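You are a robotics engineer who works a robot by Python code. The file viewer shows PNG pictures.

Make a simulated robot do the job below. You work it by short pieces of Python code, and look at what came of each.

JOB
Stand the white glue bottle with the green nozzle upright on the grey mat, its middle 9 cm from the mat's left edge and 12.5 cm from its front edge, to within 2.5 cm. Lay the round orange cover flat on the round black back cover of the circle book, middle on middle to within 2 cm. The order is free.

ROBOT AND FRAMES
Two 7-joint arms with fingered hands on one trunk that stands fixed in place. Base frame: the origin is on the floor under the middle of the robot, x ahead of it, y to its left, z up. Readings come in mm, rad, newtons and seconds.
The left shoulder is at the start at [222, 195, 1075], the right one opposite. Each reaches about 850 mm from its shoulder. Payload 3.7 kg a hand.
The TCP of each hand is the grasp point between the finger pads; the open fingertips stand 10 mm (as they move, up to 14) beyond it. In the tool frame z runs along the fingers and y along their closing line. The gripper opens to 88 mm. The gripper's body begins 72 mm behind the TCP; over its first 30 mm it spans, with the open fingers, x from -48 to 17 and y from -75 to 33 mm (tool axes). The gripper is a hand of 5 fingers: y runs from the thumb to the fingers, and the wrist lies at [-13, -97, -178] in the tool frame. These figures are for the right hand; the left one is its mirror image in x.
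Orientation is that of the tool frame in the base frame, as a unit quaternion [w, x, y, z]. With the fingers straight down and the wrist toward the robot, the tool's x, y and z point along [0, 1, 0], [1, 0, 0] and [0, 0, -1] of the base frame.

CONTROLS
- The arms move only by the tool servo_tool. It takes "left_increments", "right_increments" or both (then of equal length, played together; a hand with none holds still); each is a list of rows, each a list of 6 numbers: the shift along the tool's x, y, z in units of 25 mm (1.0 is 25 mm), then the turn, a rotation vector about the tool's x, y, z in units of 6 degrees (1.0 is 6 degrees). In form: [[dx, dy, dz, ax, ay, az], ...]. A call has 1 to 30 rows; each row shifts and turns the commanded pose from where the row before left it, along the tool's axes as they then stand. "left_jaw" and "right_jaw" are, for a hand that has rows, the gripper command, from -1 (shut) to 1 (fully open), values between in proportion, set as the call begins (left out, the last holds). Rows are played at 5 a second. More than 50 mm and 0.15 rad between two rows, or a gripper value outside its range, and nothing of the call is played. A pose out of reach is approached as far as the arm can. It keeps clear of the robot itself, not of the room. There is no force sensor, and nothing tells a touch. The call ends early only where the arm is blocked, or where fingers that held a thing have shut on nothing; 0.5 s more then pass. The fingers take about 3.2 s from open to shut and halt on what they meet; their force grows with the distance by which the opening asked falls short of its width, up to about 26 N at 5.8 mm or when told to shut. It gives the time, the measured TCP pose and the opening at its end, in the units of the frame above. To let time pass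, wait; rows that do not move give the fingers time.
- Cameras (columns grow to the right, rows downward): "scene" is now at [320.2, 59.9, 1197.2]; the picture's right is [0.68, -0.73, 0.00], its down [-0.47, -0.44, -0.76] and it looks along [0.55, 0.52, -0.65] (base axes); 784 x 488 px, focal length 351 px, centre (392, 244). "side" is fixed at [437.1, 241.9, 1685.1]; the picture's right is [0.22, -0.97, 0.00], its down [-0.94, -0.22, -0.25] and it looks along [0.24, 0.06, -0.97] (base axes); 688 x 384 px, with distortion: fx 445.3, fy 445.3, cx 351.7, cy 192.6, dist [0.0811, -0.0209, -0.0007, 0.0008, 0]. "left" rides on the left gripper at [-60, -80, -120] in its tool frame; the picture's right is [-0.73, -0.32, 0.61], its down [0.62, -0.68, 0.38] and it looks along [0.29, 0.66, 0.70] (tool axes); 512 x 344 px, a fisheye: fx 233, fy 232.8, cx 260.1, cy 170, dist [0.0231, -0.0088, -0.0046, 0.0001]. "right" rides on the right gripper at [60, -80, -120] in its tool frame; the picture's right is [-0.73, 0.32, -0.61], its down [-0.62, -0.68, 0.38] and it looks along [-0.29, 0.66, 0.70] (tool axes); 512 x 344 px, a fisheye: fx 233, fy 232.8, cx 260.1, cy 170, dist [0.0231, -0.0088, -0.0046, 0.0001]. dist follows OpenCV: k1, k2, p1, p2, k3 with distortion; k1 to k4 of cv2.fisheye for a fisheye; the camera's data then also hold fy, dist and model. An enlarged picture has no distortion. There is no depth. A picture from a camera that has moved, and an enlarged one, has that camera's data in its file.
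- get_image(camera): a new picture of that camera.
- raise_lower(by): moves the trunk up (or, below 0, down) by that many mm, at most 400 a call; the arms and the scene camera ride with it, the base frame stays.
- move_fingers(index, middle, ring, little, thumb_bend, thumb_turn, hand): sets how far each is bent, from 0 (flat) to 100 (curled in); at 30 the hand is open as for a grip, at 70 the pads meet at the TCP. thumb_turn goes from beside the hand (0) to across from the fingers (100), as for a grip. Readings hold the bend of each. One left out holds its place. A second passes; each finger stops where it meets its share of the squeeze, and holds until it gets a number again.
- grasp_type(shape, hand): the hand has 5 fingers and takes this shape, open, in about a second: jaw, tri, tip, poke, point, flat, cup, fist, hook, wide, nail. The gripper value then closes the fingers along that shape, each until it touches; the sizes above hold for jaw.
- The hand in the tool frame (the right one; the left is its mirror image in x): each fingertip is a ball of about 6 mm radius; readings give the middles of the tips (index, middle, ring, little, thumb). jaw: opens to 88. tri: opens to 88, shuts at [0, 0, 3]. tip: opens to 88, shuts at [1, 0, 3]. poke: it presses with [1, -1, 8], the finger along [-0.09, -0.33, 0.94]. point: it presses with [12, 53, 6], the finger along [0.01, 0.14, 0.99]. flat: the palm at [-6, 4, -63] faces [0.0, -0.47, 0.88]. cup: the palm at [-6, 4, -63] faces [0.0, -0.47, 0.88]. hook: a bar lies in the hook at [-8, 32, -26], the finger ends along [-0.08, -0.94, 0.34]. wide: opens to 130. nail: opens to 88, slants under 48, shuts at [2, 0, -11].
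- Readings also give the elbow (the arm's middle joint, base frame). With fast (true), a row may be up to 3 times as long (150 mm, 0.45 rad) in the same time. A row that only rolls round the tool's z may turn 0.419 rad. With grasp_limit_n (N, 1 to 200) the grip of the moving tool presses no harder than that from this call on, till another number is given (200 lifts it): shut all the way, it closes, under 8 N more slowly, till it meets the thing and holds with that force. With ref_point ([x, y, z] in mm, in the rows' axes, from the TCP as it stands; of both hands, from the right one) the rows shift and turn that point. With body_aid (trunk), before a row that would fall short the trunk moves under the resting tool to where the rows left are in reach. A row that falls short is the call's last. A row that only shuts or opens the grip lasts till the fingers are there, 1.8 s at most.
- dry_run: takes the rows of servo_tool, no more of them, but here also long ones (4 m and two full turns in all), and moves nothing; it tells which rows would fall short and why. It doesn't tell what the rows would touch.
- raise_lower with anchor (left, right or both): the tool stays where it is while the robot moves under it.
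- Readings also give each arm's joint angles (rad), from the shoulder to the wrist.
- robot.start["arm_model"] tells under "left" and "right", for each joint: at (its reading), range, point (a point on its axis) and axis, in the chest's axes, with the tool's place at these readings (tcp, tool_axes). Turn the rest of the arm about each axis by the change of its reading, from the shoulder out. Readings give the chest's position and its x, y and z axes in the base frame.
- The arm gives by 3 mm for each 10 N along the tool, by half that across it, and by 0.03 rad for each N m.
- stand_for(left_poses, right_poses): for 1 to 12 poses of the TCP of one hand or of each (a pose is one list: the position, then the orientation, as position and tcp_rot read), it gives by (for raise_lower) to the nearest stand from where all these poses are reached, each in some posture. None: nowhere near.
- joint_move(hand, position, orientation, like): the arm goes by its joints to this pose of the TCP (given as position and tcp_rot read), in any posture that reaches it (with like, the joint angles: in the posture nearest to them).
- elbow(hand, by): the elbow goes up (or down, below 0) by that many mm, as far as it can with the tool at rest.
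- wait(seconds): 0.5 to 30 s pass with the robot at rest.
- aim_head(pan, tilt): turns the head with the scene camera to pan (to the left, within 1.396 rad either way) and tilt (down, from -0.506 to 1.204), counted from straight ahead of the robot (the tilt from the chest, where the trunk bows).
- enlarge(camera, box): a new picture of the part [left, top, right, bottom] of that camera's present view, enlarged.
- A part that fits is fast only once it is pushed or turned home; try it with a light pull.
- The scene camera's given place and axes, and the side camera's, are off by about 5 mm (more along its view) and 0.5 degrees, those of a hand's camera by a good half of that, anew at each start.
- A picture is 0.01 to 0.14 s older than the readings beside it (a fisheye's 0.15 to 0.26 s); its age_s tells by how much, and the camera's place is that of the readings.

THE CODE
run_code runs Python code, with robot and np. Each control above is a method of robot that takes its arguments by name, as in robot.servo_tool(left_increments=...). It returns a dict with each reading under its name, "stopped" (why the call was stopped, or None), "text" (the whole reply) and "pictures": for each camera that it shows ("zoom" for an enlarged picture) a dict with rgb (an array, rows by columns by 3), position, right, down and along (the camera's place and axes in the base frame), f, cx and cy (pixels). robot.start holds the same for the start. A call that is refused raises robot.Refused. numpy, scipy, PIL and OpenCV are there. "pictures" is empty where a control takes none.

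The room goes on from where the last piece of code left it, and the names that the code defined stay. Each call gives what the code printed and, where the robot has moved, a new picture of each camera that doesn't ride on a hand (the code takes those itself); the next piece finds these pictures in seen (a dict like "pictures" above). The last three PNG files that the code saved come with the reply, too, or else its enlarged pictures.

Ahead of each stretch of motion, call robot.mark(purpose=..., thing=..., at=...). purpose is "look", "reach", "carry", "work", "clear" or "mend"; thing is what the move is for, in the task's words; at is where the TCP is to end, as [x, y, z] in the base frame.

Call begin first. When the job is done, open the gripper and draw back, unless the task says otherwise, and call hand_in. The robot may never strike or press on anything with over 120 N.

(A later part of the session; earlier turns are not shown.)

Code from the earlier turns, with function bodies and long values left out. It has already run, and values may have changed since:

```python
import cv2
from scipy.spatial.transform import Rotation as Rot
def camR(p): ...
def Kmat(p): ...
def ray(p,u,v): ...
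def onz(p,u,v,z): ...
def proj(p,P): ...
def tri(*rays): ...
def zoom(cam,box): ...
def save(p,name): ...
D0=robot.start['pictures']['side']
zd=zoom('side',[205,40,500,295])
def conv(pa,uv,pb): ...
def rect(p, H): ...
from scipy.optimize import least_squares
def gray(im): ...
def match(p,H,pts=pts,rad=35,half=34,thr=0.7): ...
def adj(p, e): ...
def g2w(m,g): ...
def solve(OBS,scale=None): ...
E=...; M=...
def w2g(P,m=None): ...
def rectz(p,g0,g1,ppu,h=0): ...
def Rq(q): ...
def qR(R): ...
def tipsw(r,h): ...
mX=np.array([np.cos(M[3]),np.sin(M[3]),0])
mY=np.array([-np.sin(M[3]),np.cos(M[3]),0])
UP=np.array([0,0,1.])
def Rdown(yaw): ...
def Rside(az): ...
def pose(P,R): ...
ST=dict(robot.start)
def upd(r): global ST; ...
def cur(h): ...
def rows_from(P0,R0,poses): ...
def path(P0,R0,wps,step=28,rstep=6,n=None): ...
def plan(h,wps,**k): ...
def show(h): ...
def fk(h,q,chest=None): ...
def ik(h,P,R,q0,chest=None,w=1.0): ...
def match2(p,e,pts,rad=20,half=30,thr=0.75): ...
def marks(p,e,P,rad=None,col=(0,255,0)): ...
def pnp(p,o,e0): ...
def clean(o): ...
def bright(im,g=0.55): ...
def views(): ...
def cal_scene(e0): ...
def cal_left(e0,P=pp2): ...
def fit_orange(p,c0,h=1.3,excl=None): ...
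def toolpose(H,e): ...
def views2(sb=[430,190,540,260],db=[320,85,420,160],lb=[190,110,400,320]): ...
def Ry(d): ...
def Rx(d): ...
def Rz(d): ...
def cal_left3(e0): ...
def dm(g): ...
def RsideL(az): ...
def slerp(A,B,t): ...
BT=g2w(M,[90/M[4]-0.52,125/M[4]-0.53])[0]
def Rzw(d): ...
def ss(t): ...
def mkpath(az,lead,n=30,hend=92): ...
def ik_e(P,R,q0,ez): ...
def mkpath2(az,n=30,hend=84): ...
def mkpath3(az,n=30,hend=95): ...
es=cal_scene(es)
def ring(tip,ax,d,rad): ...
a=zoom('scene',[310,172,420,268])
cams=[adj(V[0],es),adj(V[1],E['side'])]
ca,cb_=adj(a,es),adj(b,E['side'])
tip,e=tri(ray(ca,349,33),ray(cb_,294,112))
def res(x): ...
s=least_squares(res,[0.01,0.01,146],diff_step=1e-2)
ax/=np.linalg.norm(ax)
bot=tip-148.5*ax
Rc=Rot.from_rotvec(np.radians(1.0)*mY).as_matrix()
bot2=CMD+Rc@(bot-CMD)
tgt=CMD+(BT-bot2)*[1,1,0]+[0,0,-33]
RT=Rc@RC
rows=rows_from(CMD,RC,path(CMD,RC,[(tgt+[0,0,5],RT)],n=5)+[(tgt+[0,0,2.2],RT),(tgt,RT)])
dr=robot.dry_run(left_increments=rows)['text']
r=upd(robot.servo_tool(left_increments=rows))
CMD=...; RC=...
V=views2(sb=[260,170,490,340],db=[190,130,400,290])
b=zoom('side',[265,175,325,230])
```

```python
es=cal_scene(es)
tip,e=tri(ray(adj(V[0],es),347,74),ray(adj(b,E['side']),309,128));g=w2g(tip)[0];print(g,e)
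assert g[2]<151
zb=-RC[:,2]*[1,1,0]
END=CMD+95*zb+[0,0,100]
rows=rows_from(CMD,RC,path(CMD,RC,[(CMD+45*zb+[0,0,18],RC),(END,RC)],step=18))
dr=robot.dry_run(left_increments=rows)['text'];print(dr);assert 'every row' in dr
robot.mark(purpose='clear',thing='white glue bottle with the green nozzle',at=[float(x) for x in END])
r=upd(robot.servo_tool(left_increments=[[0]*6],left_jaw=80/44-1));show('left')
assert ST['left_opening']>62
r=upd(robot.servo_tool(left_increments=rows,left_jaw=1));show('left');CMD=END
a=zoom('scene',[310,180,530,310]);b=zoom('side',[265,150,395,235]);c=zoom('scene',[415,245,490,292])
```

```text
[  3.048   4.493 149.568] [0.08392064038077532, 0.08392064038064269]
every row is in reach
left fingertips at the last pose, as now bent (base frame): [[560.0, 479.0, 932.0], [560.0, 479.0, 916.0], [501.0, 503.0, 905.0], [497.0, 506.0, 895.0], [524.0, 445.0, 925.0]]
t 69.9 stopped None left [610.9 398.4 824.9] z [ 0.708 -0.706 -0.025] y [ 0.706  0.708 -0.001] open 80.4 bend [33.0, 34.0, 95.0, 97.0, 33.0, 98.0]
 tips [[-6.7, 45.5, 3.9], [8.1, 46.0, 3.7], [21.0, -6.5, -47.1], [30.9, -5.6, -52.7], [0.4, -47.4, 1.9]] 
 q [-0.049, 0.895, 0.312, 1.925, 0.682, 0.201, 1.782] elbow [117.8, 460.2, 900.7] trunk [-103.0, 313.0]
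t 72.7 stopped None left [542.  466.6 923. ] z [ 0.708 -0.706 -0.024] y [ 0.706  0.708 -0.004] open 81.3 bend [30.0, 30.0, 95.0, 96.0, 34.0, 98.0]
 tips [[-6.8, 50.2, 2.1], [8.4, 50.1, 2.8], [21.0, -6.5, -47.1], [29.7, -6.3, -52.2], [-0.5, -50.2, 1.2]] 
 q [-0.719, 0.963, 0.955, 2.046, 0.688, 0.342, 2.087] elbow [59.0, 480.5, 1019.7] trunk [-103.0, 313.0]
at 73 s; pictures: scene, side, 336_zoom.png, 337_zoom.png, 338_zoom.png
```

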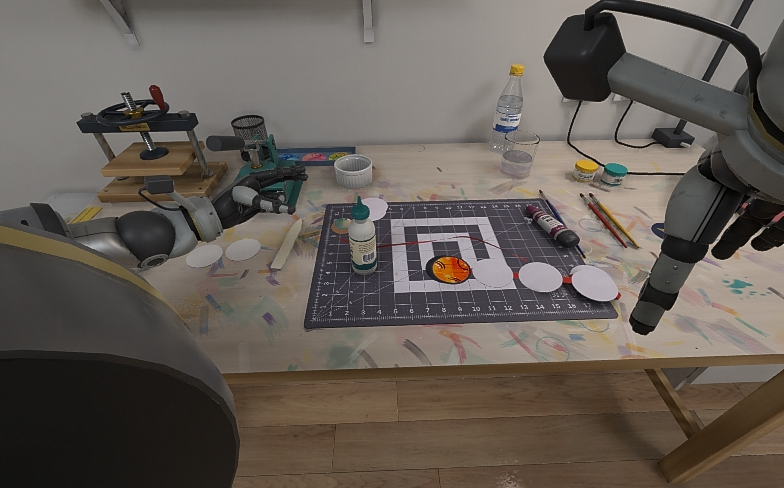

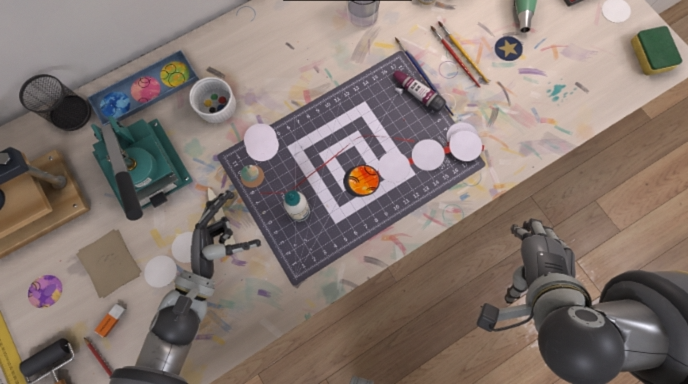

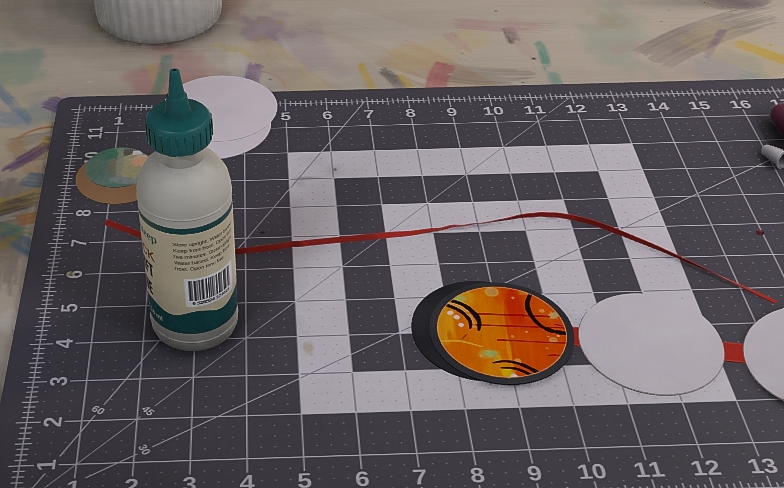

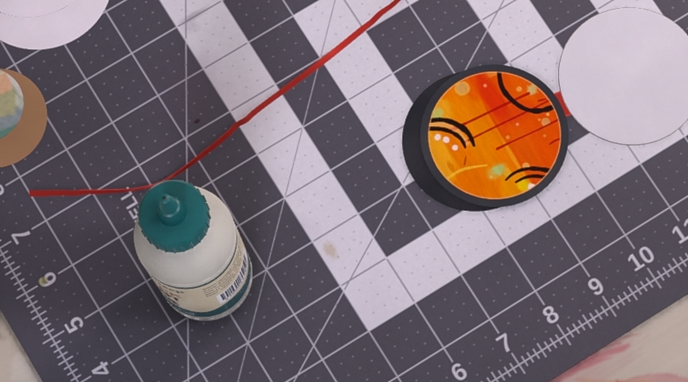

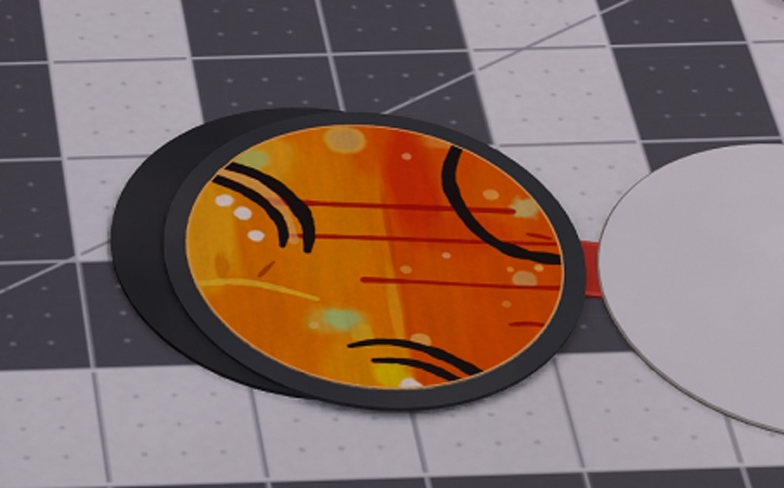

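```python
es=cal_scene(es)
tip,e=tri(ray(adj(a,es),175,70),ray(adj(b,E['side']),164,198));g=w2g(tip)[0];print('bottle from left, front (mm)',(g[0]+.52)*M[4],(g[1]+.53)*M[4],g[2])
co=fit_orange(adj(c,es),(9,3.9),2.8)[0]
s=np.array([w2g(onz(adj(c,es),u,v,M[2]+1.2))[0,:2] for u,v in ((111,243),(280,108),(160,145),(160,335),(290,395))])
x=np.linalg.lstsq(np.c_[2*s,np.ones(len(s))],(s**2).sum(1),rcond=None)[0];print('offset',np.linalg.norm(co-x[:2])*M[4],'book moved',np.linalg.norm(x[:2]-[8.88,3.945])*M[4])
zn=zoom('side',[205,40,500,295])
save(np.hstack([rectz(adj(zd,E['side']),(-1,-1),(20,13),36),rectz(adj(zn,E['side']),(-1,-1),(20,13),36)]),'a.png')
save(np.clip(np.abs(seen['side']['rgb'].astype(int)-D0['rgb'])*3,0,255).astype(np.uint8),'b.png')
```

```text
bottle from left, front (mm) 90.00015577922665 126.27426178054628 149.2919652645014
offset 9.40887645359039 book moved 6.80043476953058
at 76 s; pictures: a.png, b.png
```

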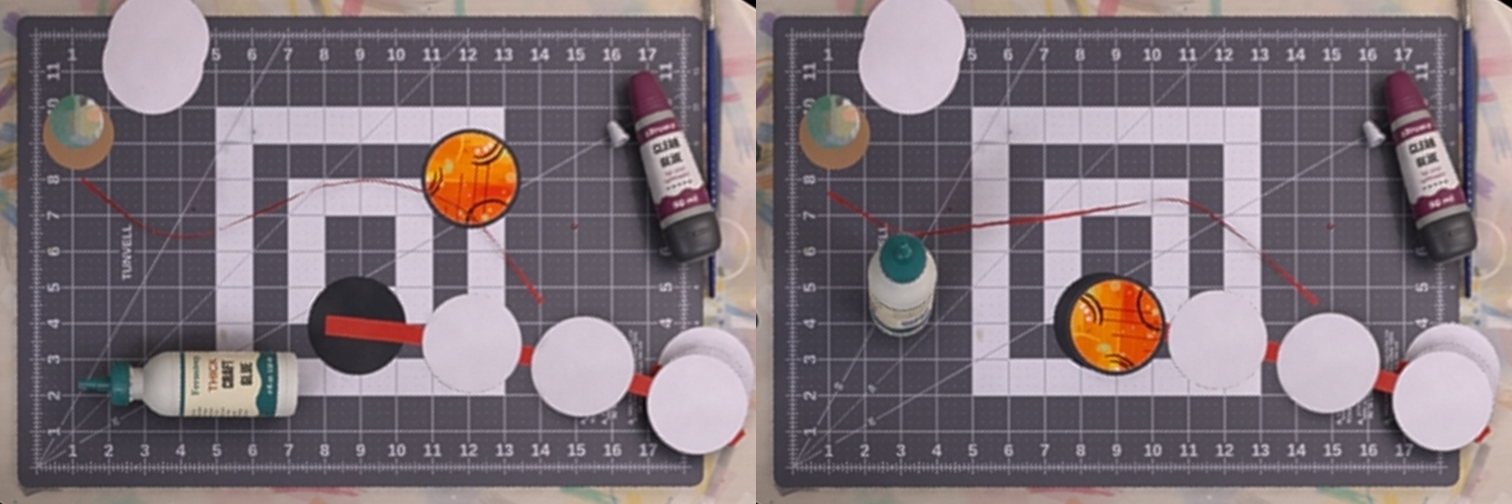

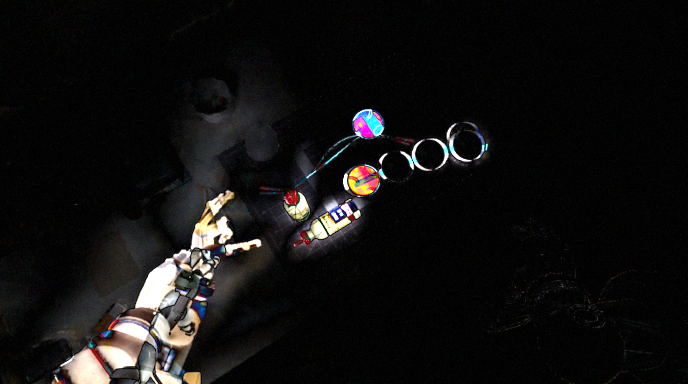

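Request:
hand_in()

```text
Handed in.
```

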